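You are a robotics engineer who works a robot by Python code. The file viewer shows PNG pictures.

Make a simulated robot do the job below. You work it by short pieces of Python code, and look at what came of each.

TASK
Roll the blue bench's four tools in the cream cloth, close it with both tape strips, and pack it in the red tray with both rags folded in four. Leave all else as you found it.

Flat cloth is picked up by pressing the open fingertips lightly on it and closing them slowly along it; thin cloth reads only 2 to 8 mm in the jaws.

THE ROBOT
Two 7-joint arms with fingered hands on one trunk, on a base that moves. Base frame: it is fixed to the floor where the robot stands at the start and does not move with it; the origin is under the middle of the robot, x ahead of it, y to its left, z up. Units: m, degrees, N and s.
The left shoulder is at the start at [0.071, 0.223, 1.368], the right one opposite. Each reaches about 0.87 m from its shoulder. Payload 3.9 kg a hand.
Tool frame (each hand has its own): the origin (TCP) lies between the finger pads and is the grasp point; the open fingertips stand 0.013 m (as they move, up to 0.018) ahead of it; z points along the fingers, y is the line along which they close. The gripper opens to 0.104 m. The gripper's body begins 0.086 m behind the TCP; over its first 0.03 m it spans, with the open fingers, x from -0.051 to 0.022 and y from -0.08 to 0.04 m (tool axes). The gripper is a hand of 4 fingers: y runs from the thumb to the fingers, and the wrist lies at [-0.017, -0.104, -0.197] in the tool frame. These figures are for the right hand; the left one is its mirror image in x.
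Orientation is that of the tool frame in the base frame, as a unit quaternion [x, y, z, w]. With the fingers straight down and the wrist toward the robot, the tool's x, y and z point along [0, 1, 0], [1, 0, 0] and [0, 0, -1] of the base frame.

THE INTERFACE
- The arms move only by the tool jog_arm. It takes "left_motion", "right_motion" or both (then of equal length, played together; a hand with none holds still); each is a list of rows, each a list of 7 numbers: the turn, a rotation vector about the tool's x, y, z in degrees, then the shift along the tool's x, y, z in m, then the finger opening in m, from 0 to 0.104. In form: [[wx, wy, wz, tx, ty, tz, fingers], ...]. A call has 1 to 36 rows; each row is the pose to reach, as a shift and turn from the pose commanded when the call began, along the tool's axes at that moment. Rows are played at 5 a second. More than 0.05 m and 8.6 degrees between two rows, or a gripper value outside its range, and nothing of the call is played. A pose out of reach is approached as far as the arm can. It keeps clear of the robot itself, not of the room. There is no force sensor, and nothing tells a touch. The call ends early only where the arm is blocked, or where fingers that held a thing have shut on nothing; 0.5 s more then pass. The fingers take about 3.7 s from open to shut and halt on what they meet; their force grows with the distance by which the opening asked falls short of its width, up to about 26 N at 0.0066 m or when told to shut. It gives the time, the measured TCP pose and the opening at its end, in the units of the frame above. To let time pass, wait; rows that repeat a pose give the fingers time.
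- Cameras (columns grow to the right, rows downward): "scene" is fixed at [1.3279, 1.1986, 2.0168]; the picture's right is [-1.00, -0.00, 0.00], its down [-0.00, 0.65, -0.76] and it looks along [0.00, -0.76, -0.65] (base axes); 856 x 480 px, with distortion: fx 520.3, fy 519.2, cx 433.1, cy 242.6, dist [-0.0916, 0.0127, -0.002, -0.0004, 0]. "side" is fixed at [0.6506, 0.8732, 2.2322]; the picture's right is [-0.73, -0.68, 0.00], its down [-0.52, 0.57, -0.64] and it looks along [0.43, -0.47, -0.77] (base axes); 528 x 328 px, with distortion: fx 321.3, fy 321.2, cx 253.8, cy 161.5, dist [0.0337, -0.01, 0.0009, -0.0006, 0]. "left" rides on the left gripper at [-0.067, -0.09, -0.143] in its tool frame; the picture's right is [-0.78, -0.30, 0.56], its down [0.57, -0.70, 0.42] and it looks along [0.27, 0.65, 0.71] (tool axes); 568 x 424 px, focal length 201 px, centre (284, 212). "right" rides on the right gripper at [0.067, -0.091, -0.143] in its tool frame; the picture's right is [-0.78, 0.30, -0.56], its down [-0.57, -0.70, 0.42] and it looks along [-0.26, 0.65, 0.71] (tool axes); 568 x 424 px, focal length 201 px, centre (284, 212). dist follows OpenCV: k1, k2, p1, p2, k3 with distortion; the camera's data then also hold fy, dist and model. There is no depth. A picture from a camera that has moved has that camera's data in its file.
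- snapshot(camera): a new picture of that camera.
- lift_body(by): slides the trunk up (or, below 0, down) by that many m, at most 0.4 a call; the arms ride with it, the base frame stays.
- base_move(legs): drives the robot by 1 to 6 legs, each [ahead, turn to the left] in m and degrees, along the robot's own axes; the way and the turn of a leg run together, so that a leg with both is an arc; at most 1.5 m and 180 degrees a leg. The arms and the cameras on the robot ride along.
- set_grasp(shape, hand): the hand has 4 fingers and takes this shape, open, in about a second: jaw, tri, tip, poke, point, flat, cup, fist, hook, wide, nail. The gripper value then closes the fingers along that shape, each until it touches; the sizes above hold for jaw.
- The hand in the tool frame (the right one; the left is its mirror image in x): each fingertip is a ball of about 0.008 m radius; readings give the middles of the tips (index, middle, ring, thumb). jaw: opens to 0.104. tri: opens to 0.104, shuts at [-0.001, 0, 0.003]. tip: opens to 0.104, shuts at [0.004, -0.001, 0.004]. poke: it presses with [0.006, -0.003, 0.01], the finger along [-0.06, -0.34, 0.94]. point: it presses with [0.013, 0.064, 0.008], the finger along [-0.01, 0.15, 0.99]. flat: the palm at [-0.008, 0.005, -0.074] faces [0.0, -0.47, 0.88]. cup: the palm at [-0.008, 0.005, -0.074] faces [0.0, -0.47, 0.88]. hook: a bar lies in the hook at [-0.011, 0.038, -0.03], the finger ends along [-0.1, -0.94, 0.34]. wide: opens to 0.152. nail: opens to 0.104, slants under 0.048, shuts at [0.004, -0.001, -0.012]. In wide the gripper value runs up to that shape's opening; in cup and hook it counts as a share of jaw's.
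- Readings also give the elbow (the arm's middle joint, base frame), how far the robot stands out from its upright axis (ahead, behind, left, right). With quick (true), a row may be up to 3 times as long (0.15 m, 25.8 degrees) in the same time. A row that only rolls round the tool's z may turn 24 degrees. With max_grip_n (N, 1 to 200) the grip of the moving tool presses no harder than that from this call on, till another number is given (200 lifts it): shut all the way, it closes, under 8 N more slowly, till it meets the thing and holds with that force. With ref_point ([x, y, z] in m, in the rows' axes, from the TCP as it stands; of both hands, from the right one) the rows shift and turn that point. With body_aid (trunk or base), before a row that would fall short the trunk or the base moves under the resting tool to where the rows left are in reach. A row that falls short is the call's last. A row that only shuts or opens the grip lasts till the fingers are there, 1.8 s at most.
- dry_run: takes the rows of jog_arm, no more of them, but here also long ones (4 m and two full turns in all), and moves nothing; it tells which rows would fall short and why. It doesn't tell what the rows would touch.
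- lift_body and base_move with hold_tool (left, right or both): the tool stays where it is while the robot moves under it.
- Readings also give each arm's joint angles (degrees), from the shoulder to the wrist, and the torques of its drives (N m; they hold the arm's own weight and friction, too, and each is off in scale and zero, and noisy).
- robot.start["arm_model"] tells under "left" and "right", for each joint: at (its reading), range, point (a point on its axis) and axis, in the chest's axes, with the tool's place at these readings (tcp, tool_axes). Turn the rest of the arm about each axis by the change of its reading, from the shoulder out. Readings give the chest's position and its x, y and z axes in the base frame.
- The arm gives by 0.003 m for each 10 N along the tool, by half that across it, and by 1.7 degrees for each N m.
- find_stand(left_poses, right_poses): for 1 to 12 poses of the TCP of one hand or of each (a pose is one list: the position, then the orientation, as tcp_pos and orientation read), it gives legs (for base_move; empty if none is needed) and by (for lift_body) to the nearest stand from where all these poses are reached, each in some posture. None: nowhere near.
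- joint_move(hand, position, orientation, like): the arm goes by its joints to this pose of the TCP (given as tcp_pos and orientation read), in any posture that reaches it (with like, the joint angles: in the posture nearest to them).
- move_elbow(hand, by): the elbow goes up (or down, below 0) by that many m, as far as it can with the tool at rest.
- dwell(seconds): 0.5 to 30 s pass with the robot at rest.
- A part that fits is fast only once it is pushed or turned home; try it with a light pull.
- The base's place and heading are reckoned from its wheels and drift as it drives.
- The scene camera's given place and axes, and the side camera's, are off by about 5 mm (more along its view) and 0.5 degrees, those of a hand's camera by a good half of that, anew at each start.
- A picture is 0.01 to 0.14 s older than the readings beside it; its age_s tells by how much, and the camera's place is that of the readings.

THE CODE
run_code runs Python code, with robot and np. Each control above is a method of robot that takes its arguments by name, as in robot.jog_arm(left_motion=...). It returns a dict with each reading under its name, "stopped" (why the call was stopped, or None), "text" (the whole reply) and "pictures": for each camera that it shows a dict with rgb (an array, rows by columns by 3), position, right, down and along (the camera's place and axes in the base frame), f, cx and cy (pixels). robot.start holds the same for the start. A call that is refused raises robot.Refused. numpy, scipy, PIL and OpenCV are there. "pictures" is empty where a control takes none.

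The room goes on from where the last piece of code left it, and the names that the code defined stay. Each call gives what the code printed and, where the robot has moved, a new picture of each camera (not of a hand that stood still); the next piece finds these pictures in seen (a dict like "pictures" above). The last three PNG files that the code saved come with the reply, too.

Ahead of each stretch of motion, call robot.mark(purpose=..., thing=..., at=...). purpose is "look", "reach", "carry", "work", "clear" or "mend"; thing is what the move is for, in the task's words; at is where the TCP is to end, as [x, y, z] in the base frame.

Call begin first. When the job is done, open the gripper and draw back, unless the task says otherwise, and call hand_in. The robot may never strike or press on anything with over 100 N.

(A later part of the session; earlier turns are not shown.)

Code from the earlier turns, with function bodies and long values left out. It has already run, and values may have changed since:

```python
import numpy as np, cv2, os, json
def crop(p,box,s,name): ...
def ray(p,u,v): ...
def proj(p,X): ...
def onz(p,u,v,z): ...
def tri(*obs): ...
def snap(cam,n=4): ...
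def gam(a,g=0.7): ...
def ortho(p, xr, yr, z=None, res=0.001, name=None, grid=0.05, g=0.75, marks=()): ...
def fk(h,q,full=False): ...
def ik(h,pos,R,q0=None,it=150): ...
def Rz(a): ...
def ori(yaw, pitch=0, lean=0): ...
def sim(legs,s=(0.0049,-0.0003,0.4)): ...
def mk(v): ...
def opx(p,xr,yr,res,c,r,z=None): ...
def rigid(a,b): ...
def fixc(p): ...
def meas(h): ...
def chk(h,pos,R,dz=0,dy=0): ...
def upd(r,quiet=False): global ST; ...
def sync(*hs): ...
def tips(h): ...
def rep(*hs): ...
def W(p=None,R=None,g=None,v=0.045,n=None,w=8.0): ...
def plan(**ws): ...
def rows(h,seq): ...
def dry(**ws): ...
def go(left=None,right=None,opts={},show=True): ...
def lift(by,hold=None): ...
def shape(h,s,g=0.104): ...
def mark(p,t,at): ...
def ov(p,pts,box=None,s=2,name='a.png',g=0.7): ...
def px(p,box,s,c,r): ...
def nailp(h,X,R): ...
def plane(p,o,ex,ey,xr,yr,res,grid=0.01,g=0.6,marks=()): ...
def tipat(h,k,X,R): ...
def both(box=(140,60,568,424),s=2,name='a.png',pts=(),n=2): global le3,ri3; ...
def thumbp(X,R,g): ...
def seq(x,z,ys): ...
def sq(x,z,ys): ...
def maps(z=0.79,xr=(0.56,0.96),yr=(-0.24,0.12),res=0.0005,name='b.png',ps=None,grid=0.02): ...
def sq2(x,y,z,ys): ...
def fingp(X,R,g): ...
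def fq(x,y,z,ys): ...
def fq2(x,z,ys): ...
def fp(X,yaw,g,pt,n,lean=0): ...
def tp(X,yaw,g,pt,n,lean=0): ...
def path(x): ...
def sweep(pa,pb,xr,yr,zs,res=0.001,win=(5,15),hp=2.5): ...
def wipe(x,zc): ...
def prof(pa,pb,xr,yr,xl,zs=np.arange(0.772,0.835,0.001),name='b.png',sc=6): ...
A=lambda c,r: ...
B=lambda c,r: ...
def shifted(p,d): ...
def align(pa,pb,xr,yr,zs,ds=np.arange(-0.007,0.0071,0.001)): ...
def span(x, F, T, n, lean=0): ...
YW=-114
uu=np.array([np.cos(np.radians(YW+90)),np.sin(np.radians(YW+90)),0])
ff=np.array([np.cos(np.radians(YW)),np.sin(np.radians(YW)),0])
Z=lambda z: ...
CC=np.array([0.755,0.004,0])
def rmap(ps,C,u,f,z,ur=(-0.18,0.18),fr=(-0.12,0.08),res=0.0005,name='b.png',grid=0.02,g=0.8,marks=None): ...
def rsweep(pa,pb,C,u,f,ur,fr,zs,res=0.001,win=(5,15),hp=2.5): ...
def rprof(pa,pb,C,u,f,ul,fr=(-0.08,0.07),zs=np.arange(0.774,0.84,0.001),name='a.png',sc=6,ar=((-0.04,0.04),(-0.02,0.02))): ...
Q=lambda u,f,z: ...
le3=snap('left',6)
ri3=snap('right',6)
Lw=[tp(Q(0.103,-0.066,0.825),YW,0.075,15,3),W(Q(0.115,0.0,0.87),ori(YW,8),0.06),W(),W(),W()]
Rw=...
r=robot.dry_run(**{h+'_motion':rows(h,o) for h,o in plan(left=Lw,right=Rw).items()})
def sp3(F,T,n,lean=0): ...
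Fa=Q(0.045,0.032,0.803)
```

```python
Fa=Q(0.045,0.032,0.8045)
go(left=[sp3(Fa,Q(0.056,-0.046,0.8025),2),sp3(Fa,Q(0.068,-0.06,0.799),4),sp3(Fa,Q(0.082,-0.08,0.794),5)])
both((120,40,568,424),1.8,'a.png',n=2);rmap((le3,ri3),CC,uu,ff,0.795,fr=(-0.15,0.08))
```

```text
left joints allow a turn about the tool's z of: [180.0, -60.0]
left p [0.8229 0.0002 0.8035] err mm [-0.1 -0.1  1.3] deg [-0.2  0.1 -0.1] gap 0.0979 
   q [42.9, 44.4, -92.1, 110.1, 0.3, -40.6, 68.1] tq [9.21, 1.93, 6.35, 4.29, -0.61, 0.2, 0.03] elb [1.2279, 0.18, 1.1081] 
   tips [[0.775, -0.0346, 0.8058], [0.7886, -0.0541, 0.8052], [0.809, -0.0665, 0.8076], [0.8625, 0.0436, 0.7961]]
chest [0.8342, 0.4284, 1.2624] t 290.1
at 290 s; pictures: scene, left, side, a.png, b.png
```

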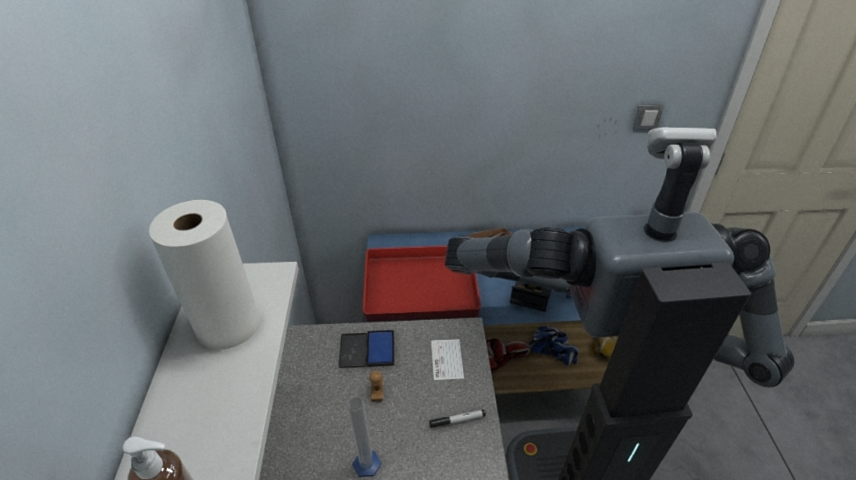

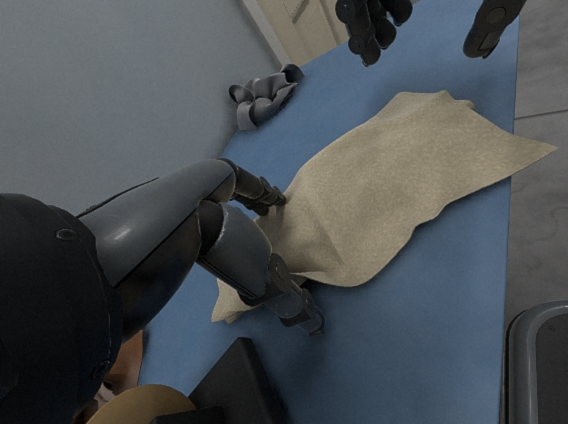

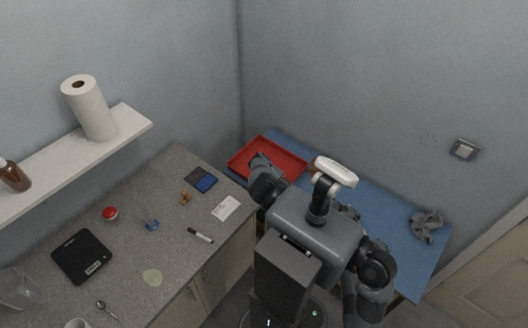

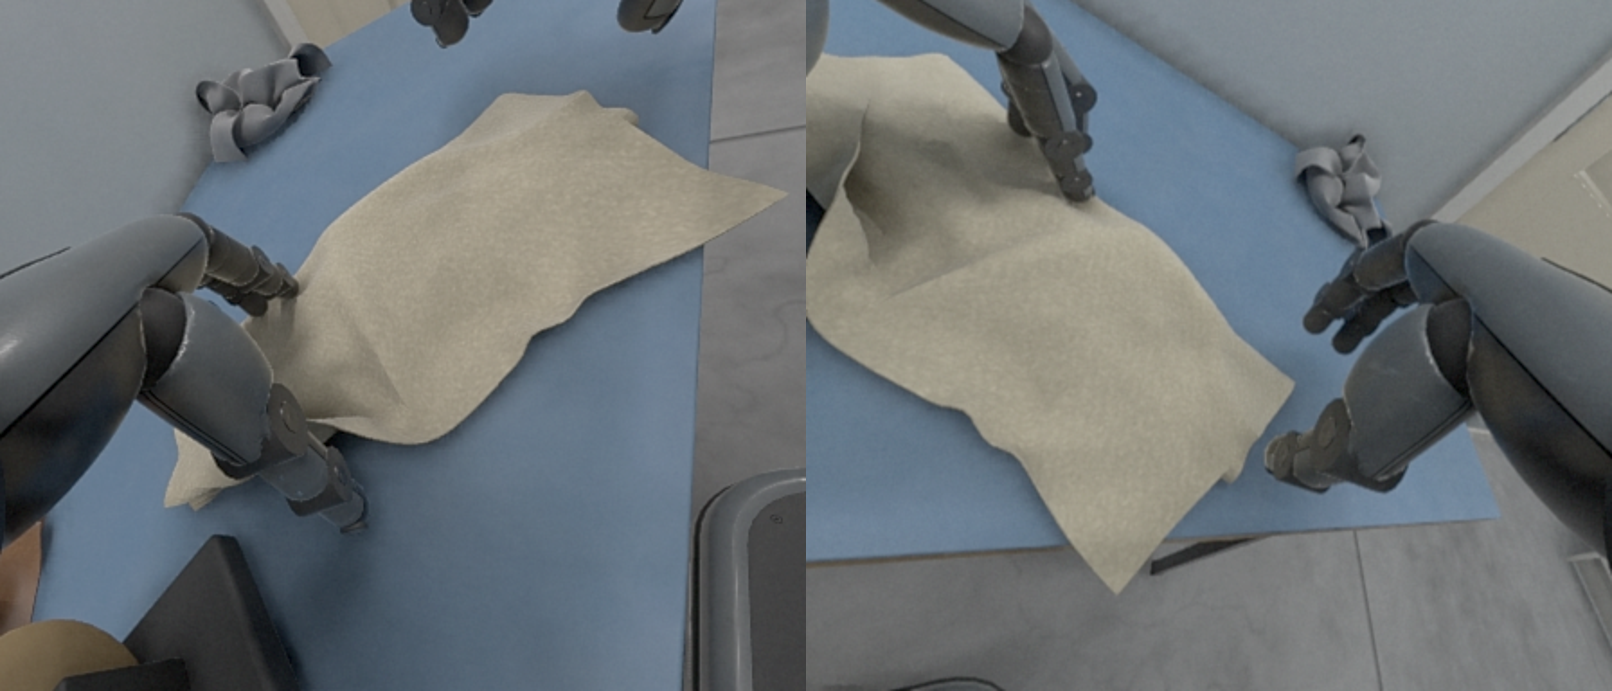

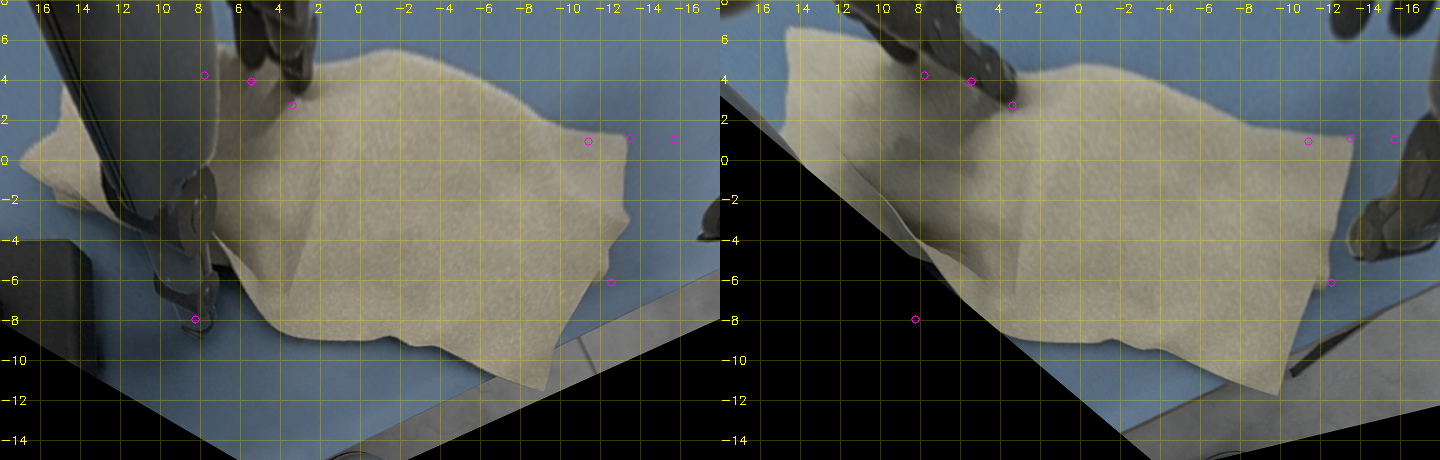

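```python
Y2=-123
u2=np.array([np.cos(np.radians(Y2+90)),np.sin(np.radians(Y2+90)),0]);f2=np.array([np.cos(np.radians(Y2)),np.sin(np.radians(Y2)),0])
TL=Q(0.047,-0.048,0);TR=Q(-0.094,-0.069,0)
mark('reach','cream cloth roll',(TL+TR)/2+0.025*f2+Z(0.797))
go(left=[sp3(Q(0.045,0.028,0.825),Q(0.075,-0.074,0.82),2,-2),sp3(TL+0.056*f2+Z(0.828),TL+Z(0.82),6,-6),sp3(TL+0.052*f2+Z(0.805),TL+Z(0.7895),4,-6)],
   right=[W(n=2),sp3(TR+0.05*f2+Z(0.828),TR+Z(0.82),6,6),sp3(TR+0.046*f2+Z(0.797),TR+Z(0.7895),4,6)],opts=dict(max_grip_n=18))
both((160,40,568,424),2,'a.png',n=2)
```

```text
left joints allow a turn about the tool's z of: [260.0, -30.0]|right joints allow a turn about the tool's z of: [30.0, -150.0]
left p [0.8049 0.0066 0.8008] err mm [ 0.2 -0.4  0.7] deg [-0.1 -0.1  0.2] gap 0.0385 
   q [26.6, 41.1, -83.4, 105.4, -25.9, -37.5, 85.5] tq [8.22, 0.13, 5.87, 6.07, -1.0, 0.33, 0.08] elb [1.225, 0.2411, 1.0571] 
   tips [[0.7828, -0.011, 0.8049], [0.7991, -0.0226, 0.8034], [0.817, -0.0331, 0.8051], [0.8181, 0.0285, 0.7896]]
right p [0.6838 0.087  0.7963] err mm [-0.5  0.2  0.1] deg [0.  0.  0.1] gap 0.0324 
   q [-38.0, 14.7, -40.0, 116.6, -57.3, -61.3, 87.5] tq [-0.73, -0.86, -0.65, 7.36, -1.3, 0.24, 0.05] elb [0.5661, 0.517, 1.0271] 
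   tips [[0.6785, 0.0626, 0.7981], [0.662, 0.0729, 0.7946], [0.6442, 0.0846, 0.797], [0.6973, 0.1065, 0.7894]]
chest [0.8341, 0.4284, 1.2627] t 293.0
at 293 s; pictures: scene, right, left, side, a.png
```

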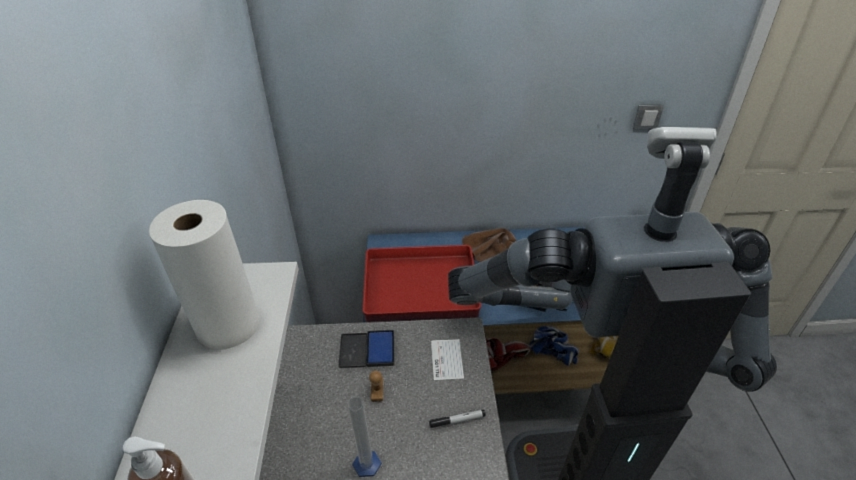

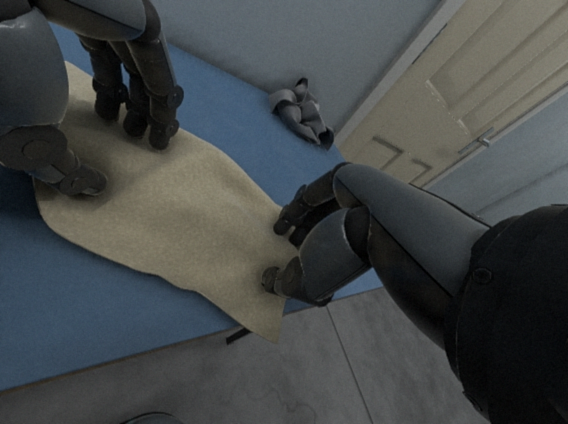

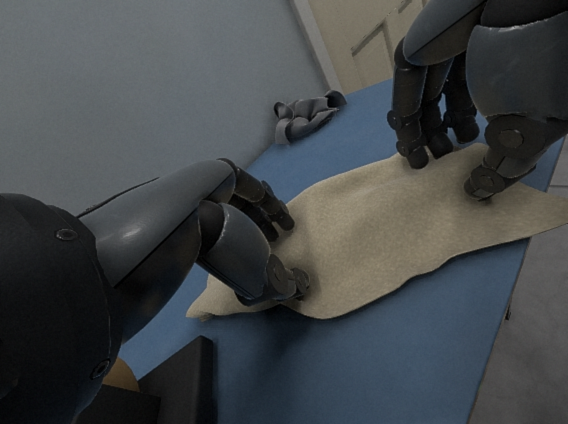

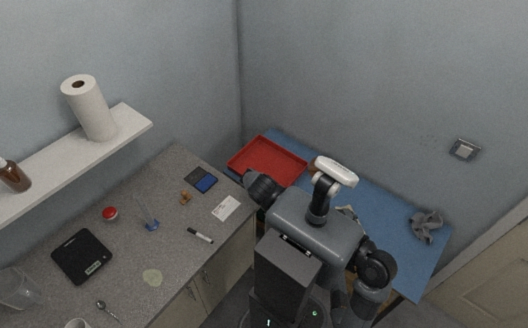

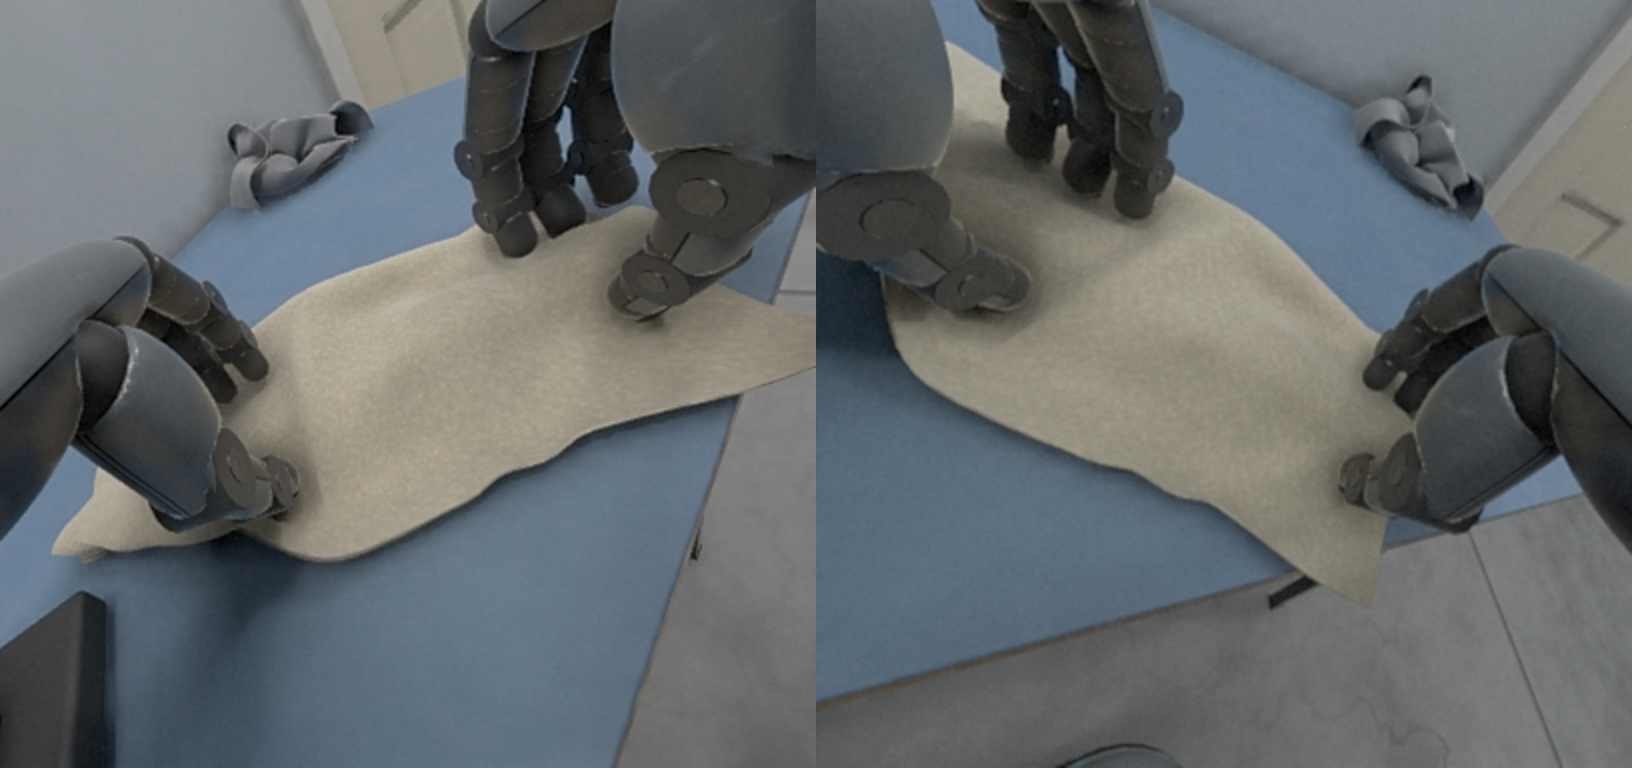

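```python
mark('work','cream cloth roll',(TL+TR)/2+0.025*f2+Z(0.797))
go(left=[sp3(TL+0.051*f2+Z(0.8005),TL+0.001*f2+Z(0.7885),2,-6),sp3(TL+0.041*f2+Z(0.7995),TL+0.011*f2+Z(0.789),6,-6),W(TL+0.027*f2+Z(0.7985),ori(Y2,20,-6),0.0,n=7)],
   right=[sp3(TR+0.045*f2+Z(0.7915),TR+0.001*f2+Z(0.789),2,5),sp3(TR+0.035*f2+Z(0.7915),TR+0.007*f2+Z(0.789),6,5),W(TR+0.021*f2+Z(0.7935),ori(Y2,8,5),0.0,n=7)],opts=dict(max_grip_n=20))
both((160,40,568,424),2,'a.png',n=2)
```

```text
left joints allow a turn about the tool's z of: [270.0, -40.0]|right joints allow a turn about the tool's z of: [30.0, -150.0]
left p [0.8025 0.0074 0.8027] err mm [-0.3  1.3  4.2] deg [-0.2  0.1 -0.2] gap 0.0054 
   q [22.6, 40.3, -80.5, 103.6, -33.6, -34.5, 88.2] tq [7.24, 0.95, 4.15, 3.87, -0.22, -0.19, -0.03] elb [1.2229, 0.2581, 1.047] 
   tips [[0.7899, 0.0033, 0.803], [0.8053, -0.0076, 0.802], [0.8225, -0.0162, 0.8035], [0.8038, 0.0106, 0.8012]]
right p [0.686  0.0878 0.7963] err mm [0.2 0.1 2.8] deg [-0.2  0.  -0.1] gap 0.0173 
   q [-37.5, 13.6, -40.0, 116.7, -56.1, -62.8, 85.2] tq [-1.65, -0.67, -1.23, 5.71, -0.45, 0.09, -0.1] elb [0.5718, 0.515, 1.0251] 
   tips [[0.6827, 0.0686, 0.7954], [0.667, 0.0789, 0.7934], [0.6549, 0.0948, 0.7948], [0.694, 0.0981, 0.7926]]
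chest [0.8342, 0.4298, 1.2627] t 296.7
at 297 s; pictures: scene, right, left, side, a.png
```

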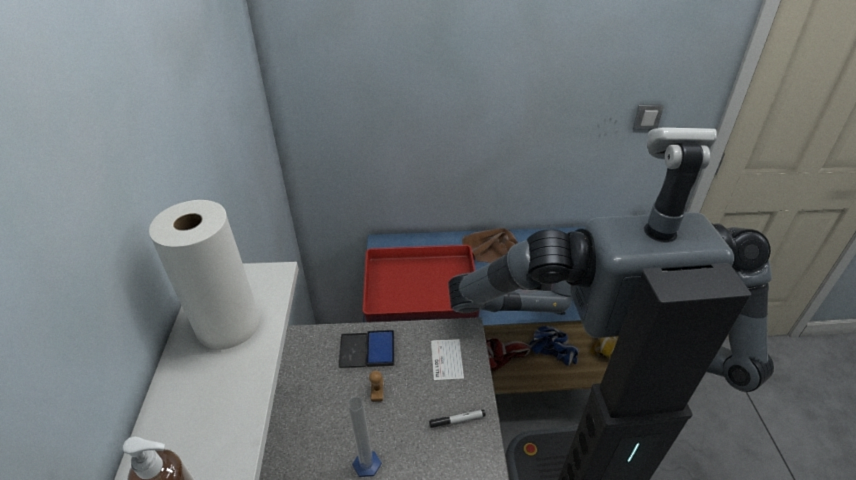

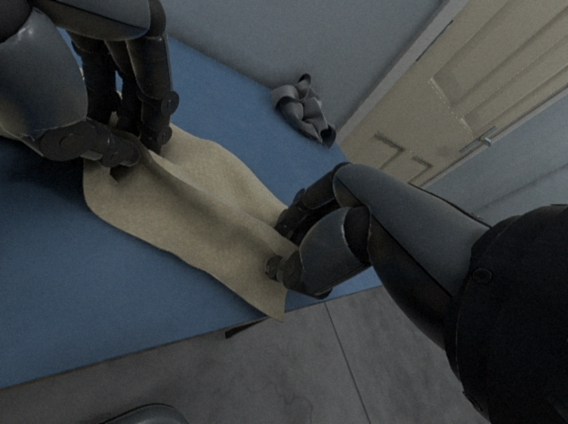

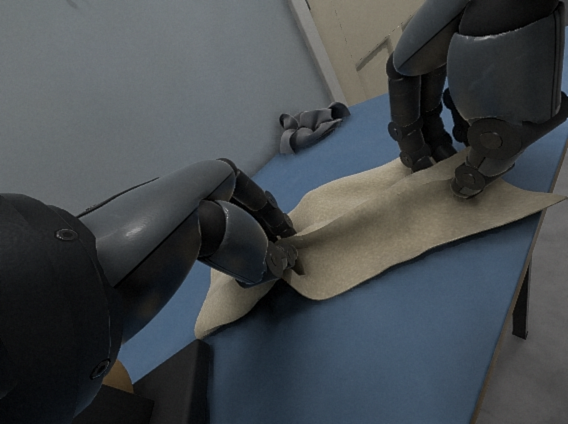

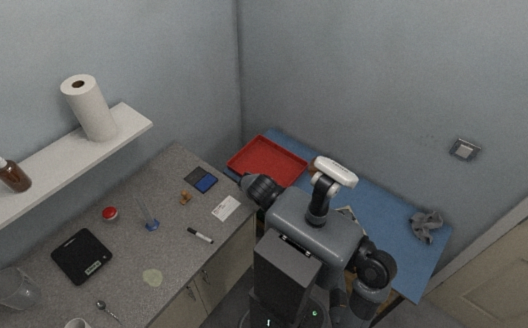

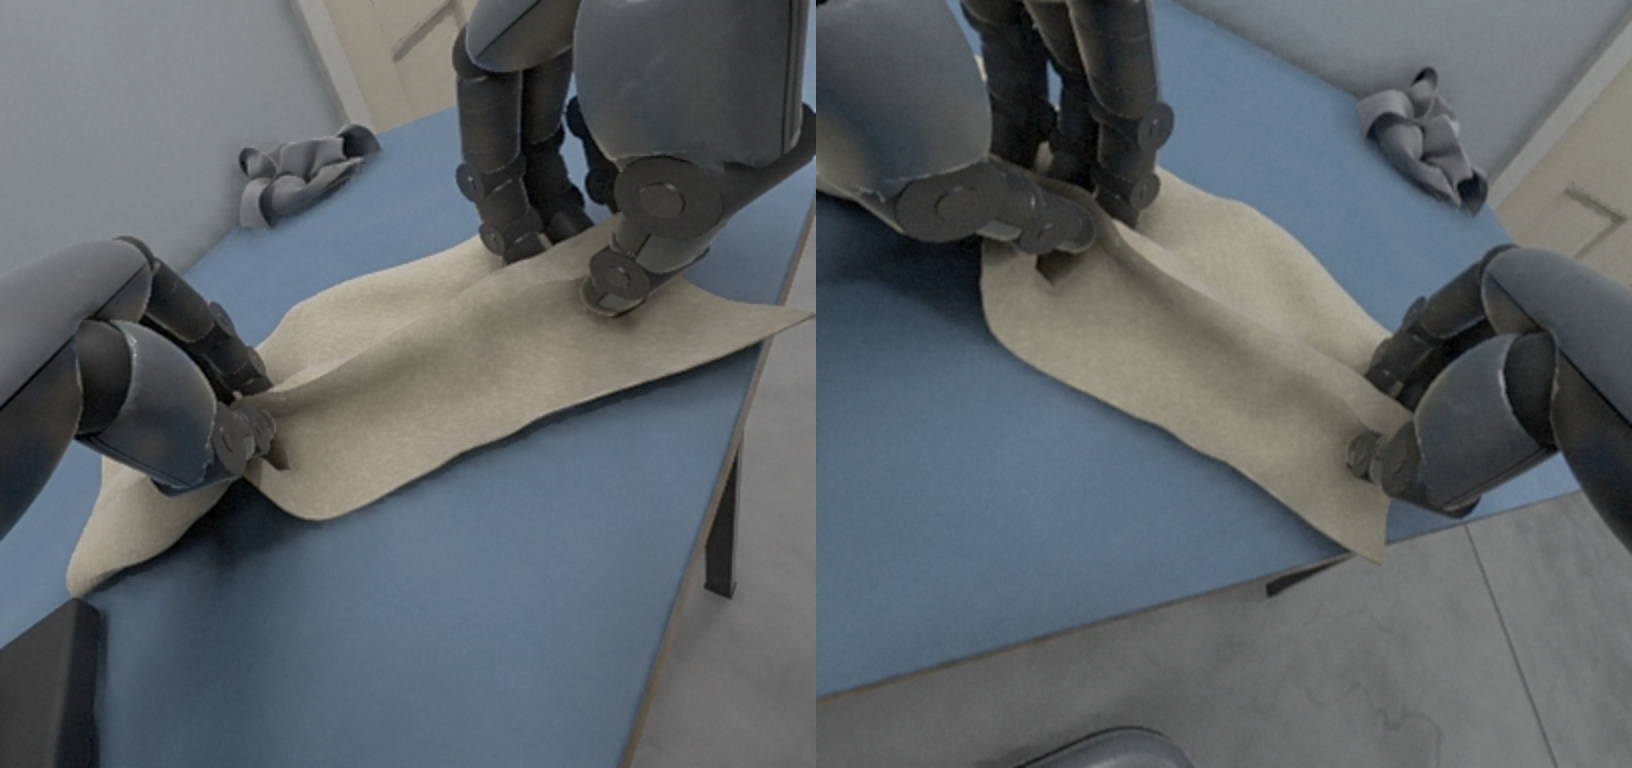

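```python
go(left=[W(TL+0.027*f2+Z(0.802),None,0.0,n=2),W(TL+0.027*f2+Z(0.804),None,0.0,n=5)],
   right=[W(TR+0.021*f2+Z(0.797),None,0.0,n=2),W(TR+0.021*f2+Z(0.7995),None,0.0,n=5)],opts=dict(max_grip_n=22))
```

```text
left joints allow a turn about the tool's z of: [270.0, -40.0]|right joints allow a turn about the tool's z of: [30.0, -150.0]
left p [0.8031 0.0063 0.8051] err mm [0.3 0.2 1.1] deg [-0.1 -0.1 -0. ] gap 0.0029 
   q [22.9, 40.7, -80.5, 104.3, -32.7, -35.0, 87.7] tq [7.9, 0.4, 5.44, 6.23, -0.84, 0.13, 0.05] elb [1.225, 0.2571, 1.048] 
   tips [[0.7905, 0.0028, 0.8053], [0.8075, -0.0073, 0.8034], [0.8261, -0.0141, 0.8046], [0.8049, 0.0091, 0.8032]]
right p [0.686  0.0876 0.7998] err mm [ 0.2 -0.1  0.3] deg [ 0.1  0.1 -0.1] gap 0.0137 
   q [-37.7, 13.5, -40.2, 117.5, -55.9, -63.3, 84.4] tq [-1.08, -1.07, -1.15, 7.91, -1.25, 0.12, -0.04] elb [0.5719, 0.5159, 1.025] 
   tips [[0.6827, 0.0684, 0.7988], [0.6678, 0.0803, 0.7976], [0.6559, 0.0961, 0.7968], [0.6956, 0.0991, 0.7958]]
chest [0.8342, 0.4284, 1.2626] t 301.9
at 302 s; pictures: scene, right, side
```

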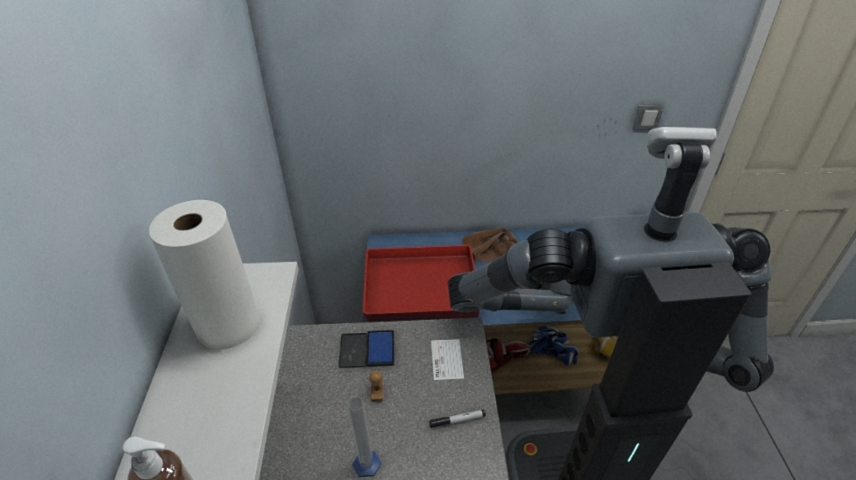

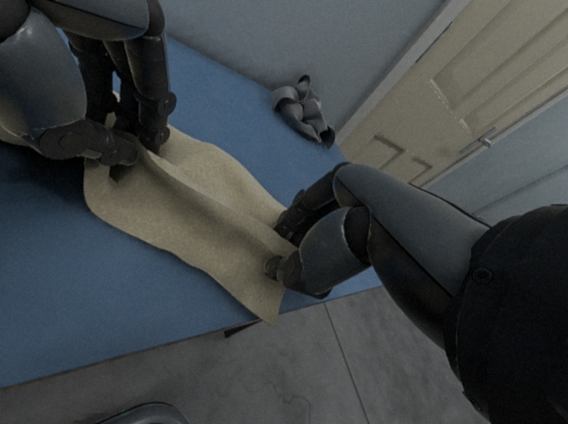

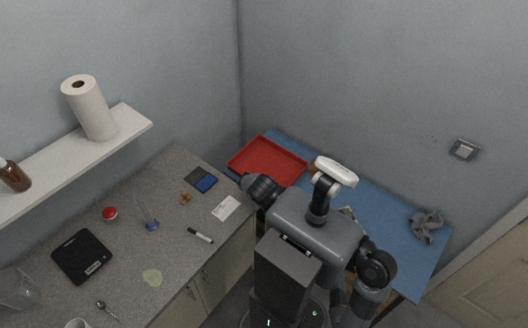

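```python
go(left=[W(TL+0.029*f2+Z(0.815),ori(Y2,16,-6),0.0,n=2),W(TL+0.04*f2+Z(0.845),ori(Y2,4,-7),0.0,n=4)],
   right=[W(TR+0.023*f2+Z(0.808),ori(Y2,7,5),0.0,n=2),W(TR+0.036*f2+Z(0.838),ori(Y2,0,7),0.0,n=4)],opts=dict(max_grip_n=22))
both((140,40,568,424),1.9,'a.png',n=2)
```

```text
left joints allow a turn about the tool's z of: [190.0, -40.0]|right joints allow a turn about the tool's z of: [30.0, -100.0]
left p [ 0.7953 -0.0055  0.8461] err mm [-0.4 -0.7  1.1] deg [-0.2 -0.2 -0.1] gap 0.0029 
   q [44.1, 42.2, -87.6, 114.4, 7.5, -48.5, 74.0] tq [10.76, 0.67, 7.47, 5.32, -1.18, 0.38, 0.0] elb [1.218, 0.1709, 1.1089] 
   tips [[0.7828, -0.0084, 0.8438], [0.7997, -0.0185, 0.8418], [0.8178, -0.0263, 0.8438], [0.7974, -0.0024, 0.8452]]
right p [0.6775 0.0755 0.838 ] err mm [-0.1  0.4  0. ] deg [-0.1 -0.1  0.2] gap 0.0137 
   q [-35.4, 13.3, -36.9, 128.1, -39.4, -70.2, 70.5] tq [0.77, -1.01, -0.74, 8.12, -1.35, 0.41, 0.06] elb [0.5711, 0.504, 1.019] 
   tips [[0.676, 0.0572, 0.8352], [0.6598, 0.0682, 0.8332], [0.6477, 0.0838, 0.8326], [0.6872, 0.0875, 0.8362]]
chest [0.8339, 0.4282, 1.2631] t 306.4
at 307 s; pictures: scene, right, left, side, a.png
```

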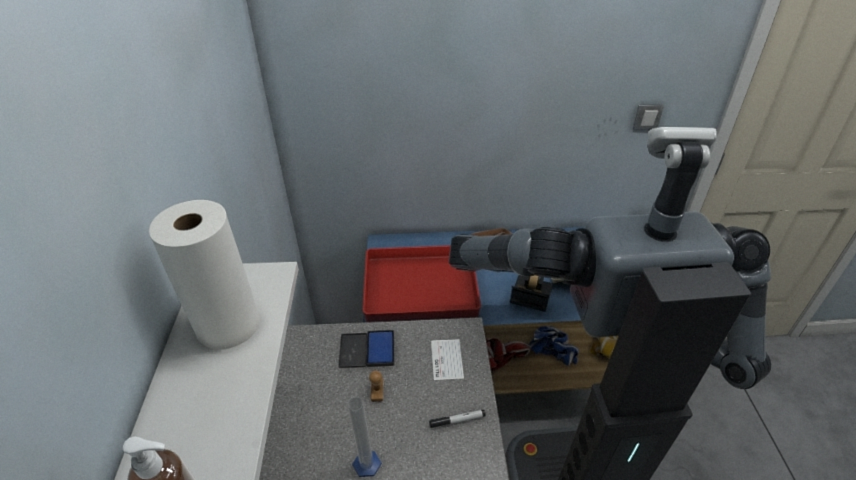

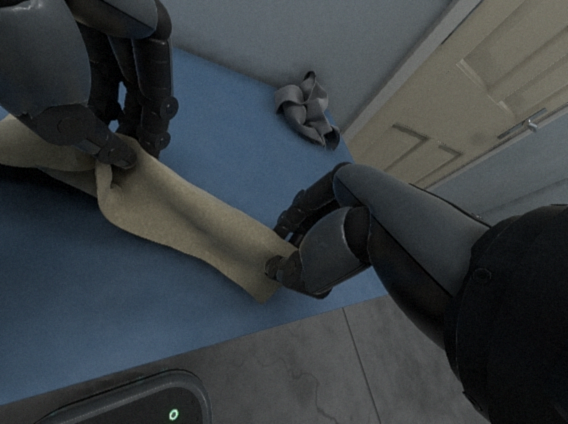

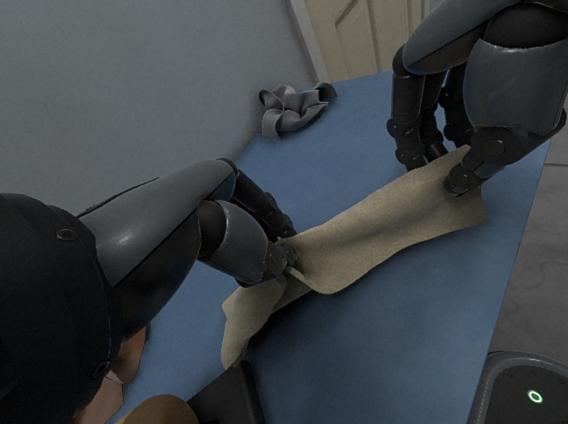

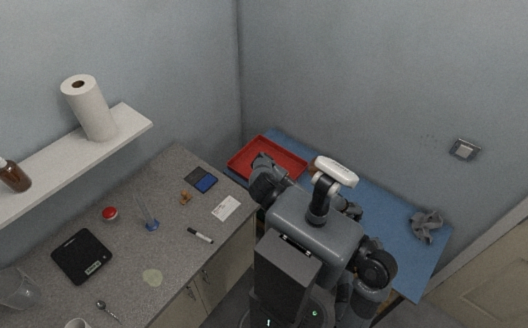

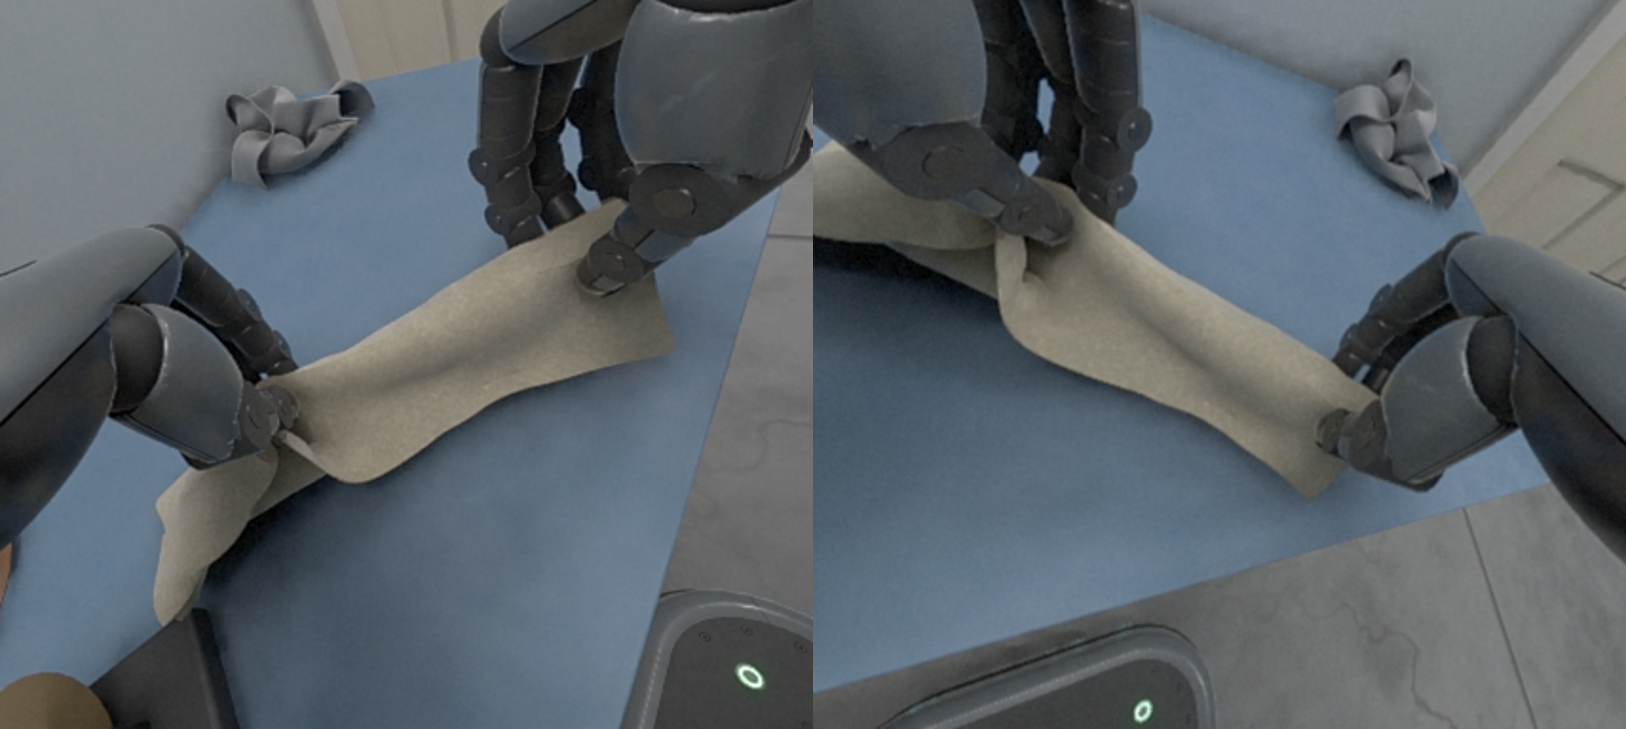

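```python
Lw=[W((0.778,-0.022,0.846),ori(-120,-12,-7),0.0,n=2),W((0.757,-0.041,0.835),ori(-115,-27,-7),0.0,n=3),W((0.739,-0.055,0.817),ori(-111,-38,-6),0.0,n=3),W((0.728,-0.064,0.802),ori(-108,-44,-5),0.0,n=2)]
Rw=[W((0.656,0.053,0.84),ori(-120,-12,7),0.0),W((0.630,0.021,0.832),ori(-115,-27,7),0.0),W((0.607,-0.005,0.816),ori(-111,-38,6),0.0),W((0.593,-0.021,0.803),ori(-108,-42,5),0.0)]
r=robot.dry_run(**{h+'_motion':rows(h,o) for h,o in plan(left=Lw,right=Rw).items()});print(r['text'])
if 'every row is in reach' in r['text']:
    go(left=Lw,right=Rw,opts=dict(max_grip_n=22))
    both((120,40,568,424),1.8,'a.png',n=2)
    Y3=-108;u3=np.array([0.951,-0.309,0]);f3=np.array([-0.309,-0.951,0]);C3=np.array([0.712,-0.02,0])
    rmap((le3,ri3),C3,u3,f3,0.80,fr=(-0.12,0.08))
```

```text
every row is in reach
left fingertips at the last pose, as now bent (base frame): [[0.718, -0.065, 0.794], [0.736, -0.07, 0.793], [0.755, -0.077, 0.797], [0.729, -0.06, 0.805]]
right fingertips at the last pose, as now bent (base frame): [[0.599, -0.032, 0.79], [0.581, -0.027, 0.788], [0.563, -0.017, 0.794], [0.597, -0.009, 0.812]]
left joints allow a turn about the tool's z of: [20.0, -20.0]|right joints allow a turn about the tool's z of: [10.0, -120.0]
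left p [ 0.7279 -0.0633  0.8036] err mm [-0.1  0.7  1.6] deg [-0.1  0.   0.1] gap 0.0029 
   q [69.0, -4.9, -83.7, 41.8, 83.2, -71.7, 38.2] tq [15.42, 0.84, 4.9, 1.05, -0.78, -0.25, -0.06] elb [0.966, 0.1041, 1.1508] 
   tips [[0.7178, -0.064, 0.7953], [0.7368, -0.0698, 0.7943], [0.755, -0.0766, 0.798], [0.7292, -0.0604, 0.8058]]
right p [ 0.5937 -0.0214  0.8047] err mm [ 0.7 -0.4  1.7] deg [-0.3 -0.2 -0. ] gap 0.0119 
   q [4.9, 17.9, -6.6, 98.3, 25.9, -101.9, 32.3] tq [8.72, 4.9, 2.58, 6.31, -0.96, 0.22, -0.01] elb [0.533, 0.2871, 0.991] 
   tips [[0.6008, -0.0318, 0.7929], [0.5811, -0.0271, 0.7896], [0.5639, -0.0166, 0.7956], [0.5961, -0.0077, 0.8131]]
chest [0.8349, 0.429, 1.2633] t 311.9
at 312 s; pictures: scene, right, left, side, a.png, b.png
```

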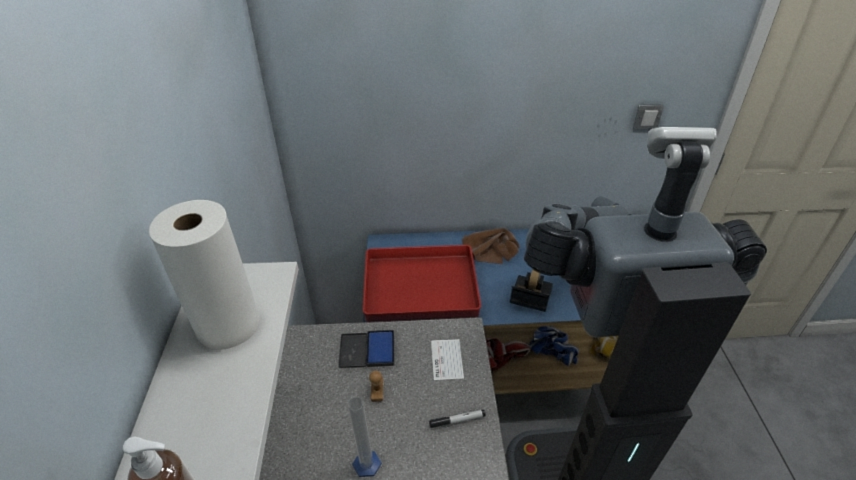

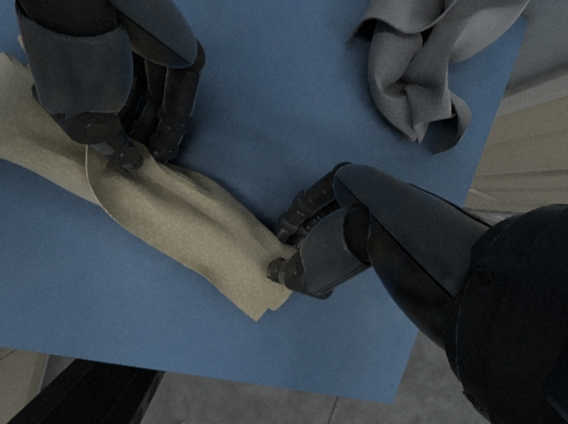

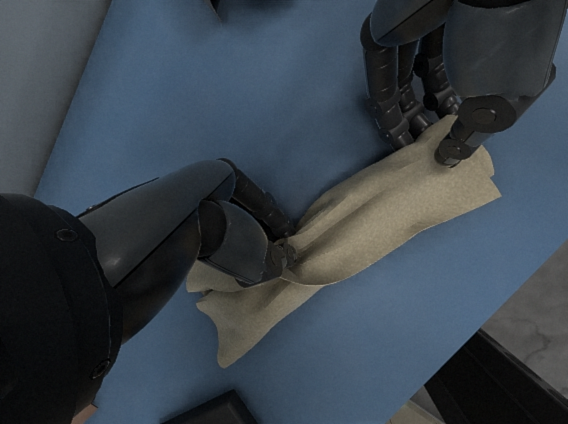

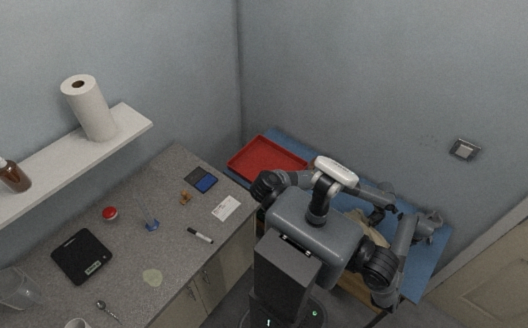

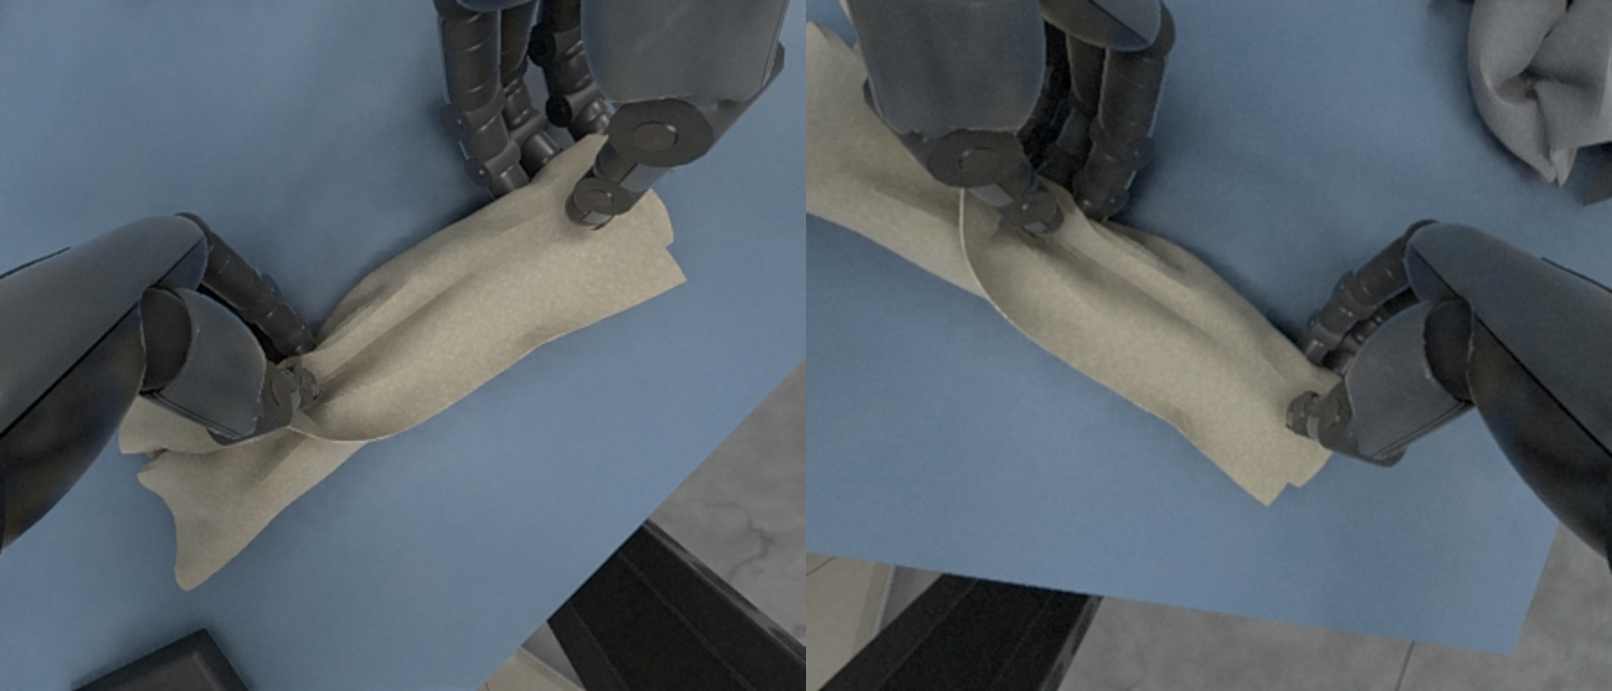

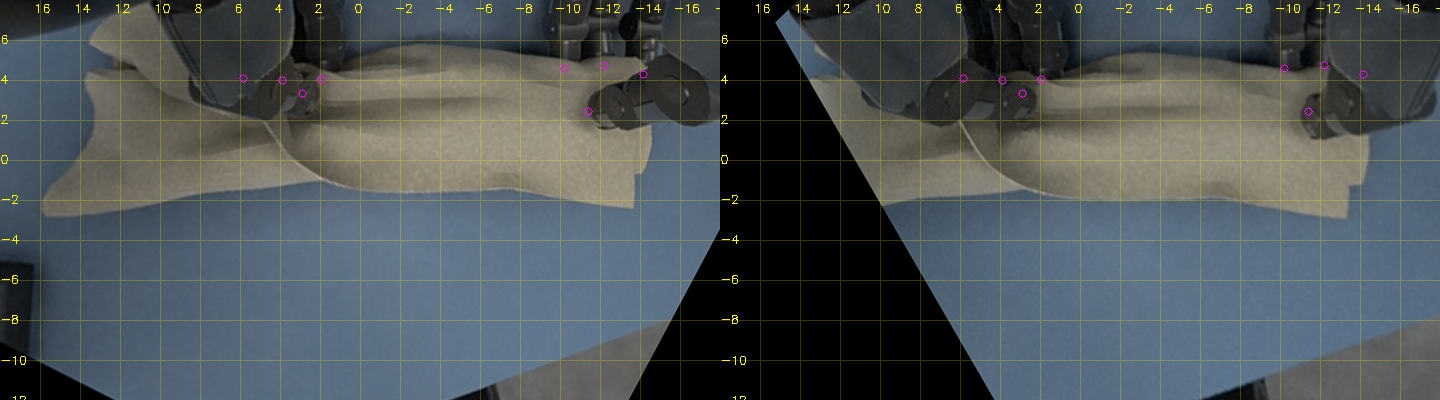

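```python
le3=snap('left',6);ri3=snap('right',6)
ov(le3,[],(170,210,350,380),6,'a.png',g=0.85);ov(ri3,[],(0,20,200,260),5,'b.png',g=0.75)
rprof(le3,ri3,C3,u3,f3,(0.0,-0.025,-0.05,-0.075),fr=(-0.05,0.07),zs=np.arange(0.774,0.85,0.001),name='c.png',ar=((-0.08,-0.01),(-0.005,0.035)))
```

```text
df -0.004 [0.33 0.37 0.6  0.81 0.52 0.35 0.29 0.27 0.25 0.24 0.19 0.17 0.14 0.13 0.12]
at 312 s; pictures: a.png, b.png, c.png
```

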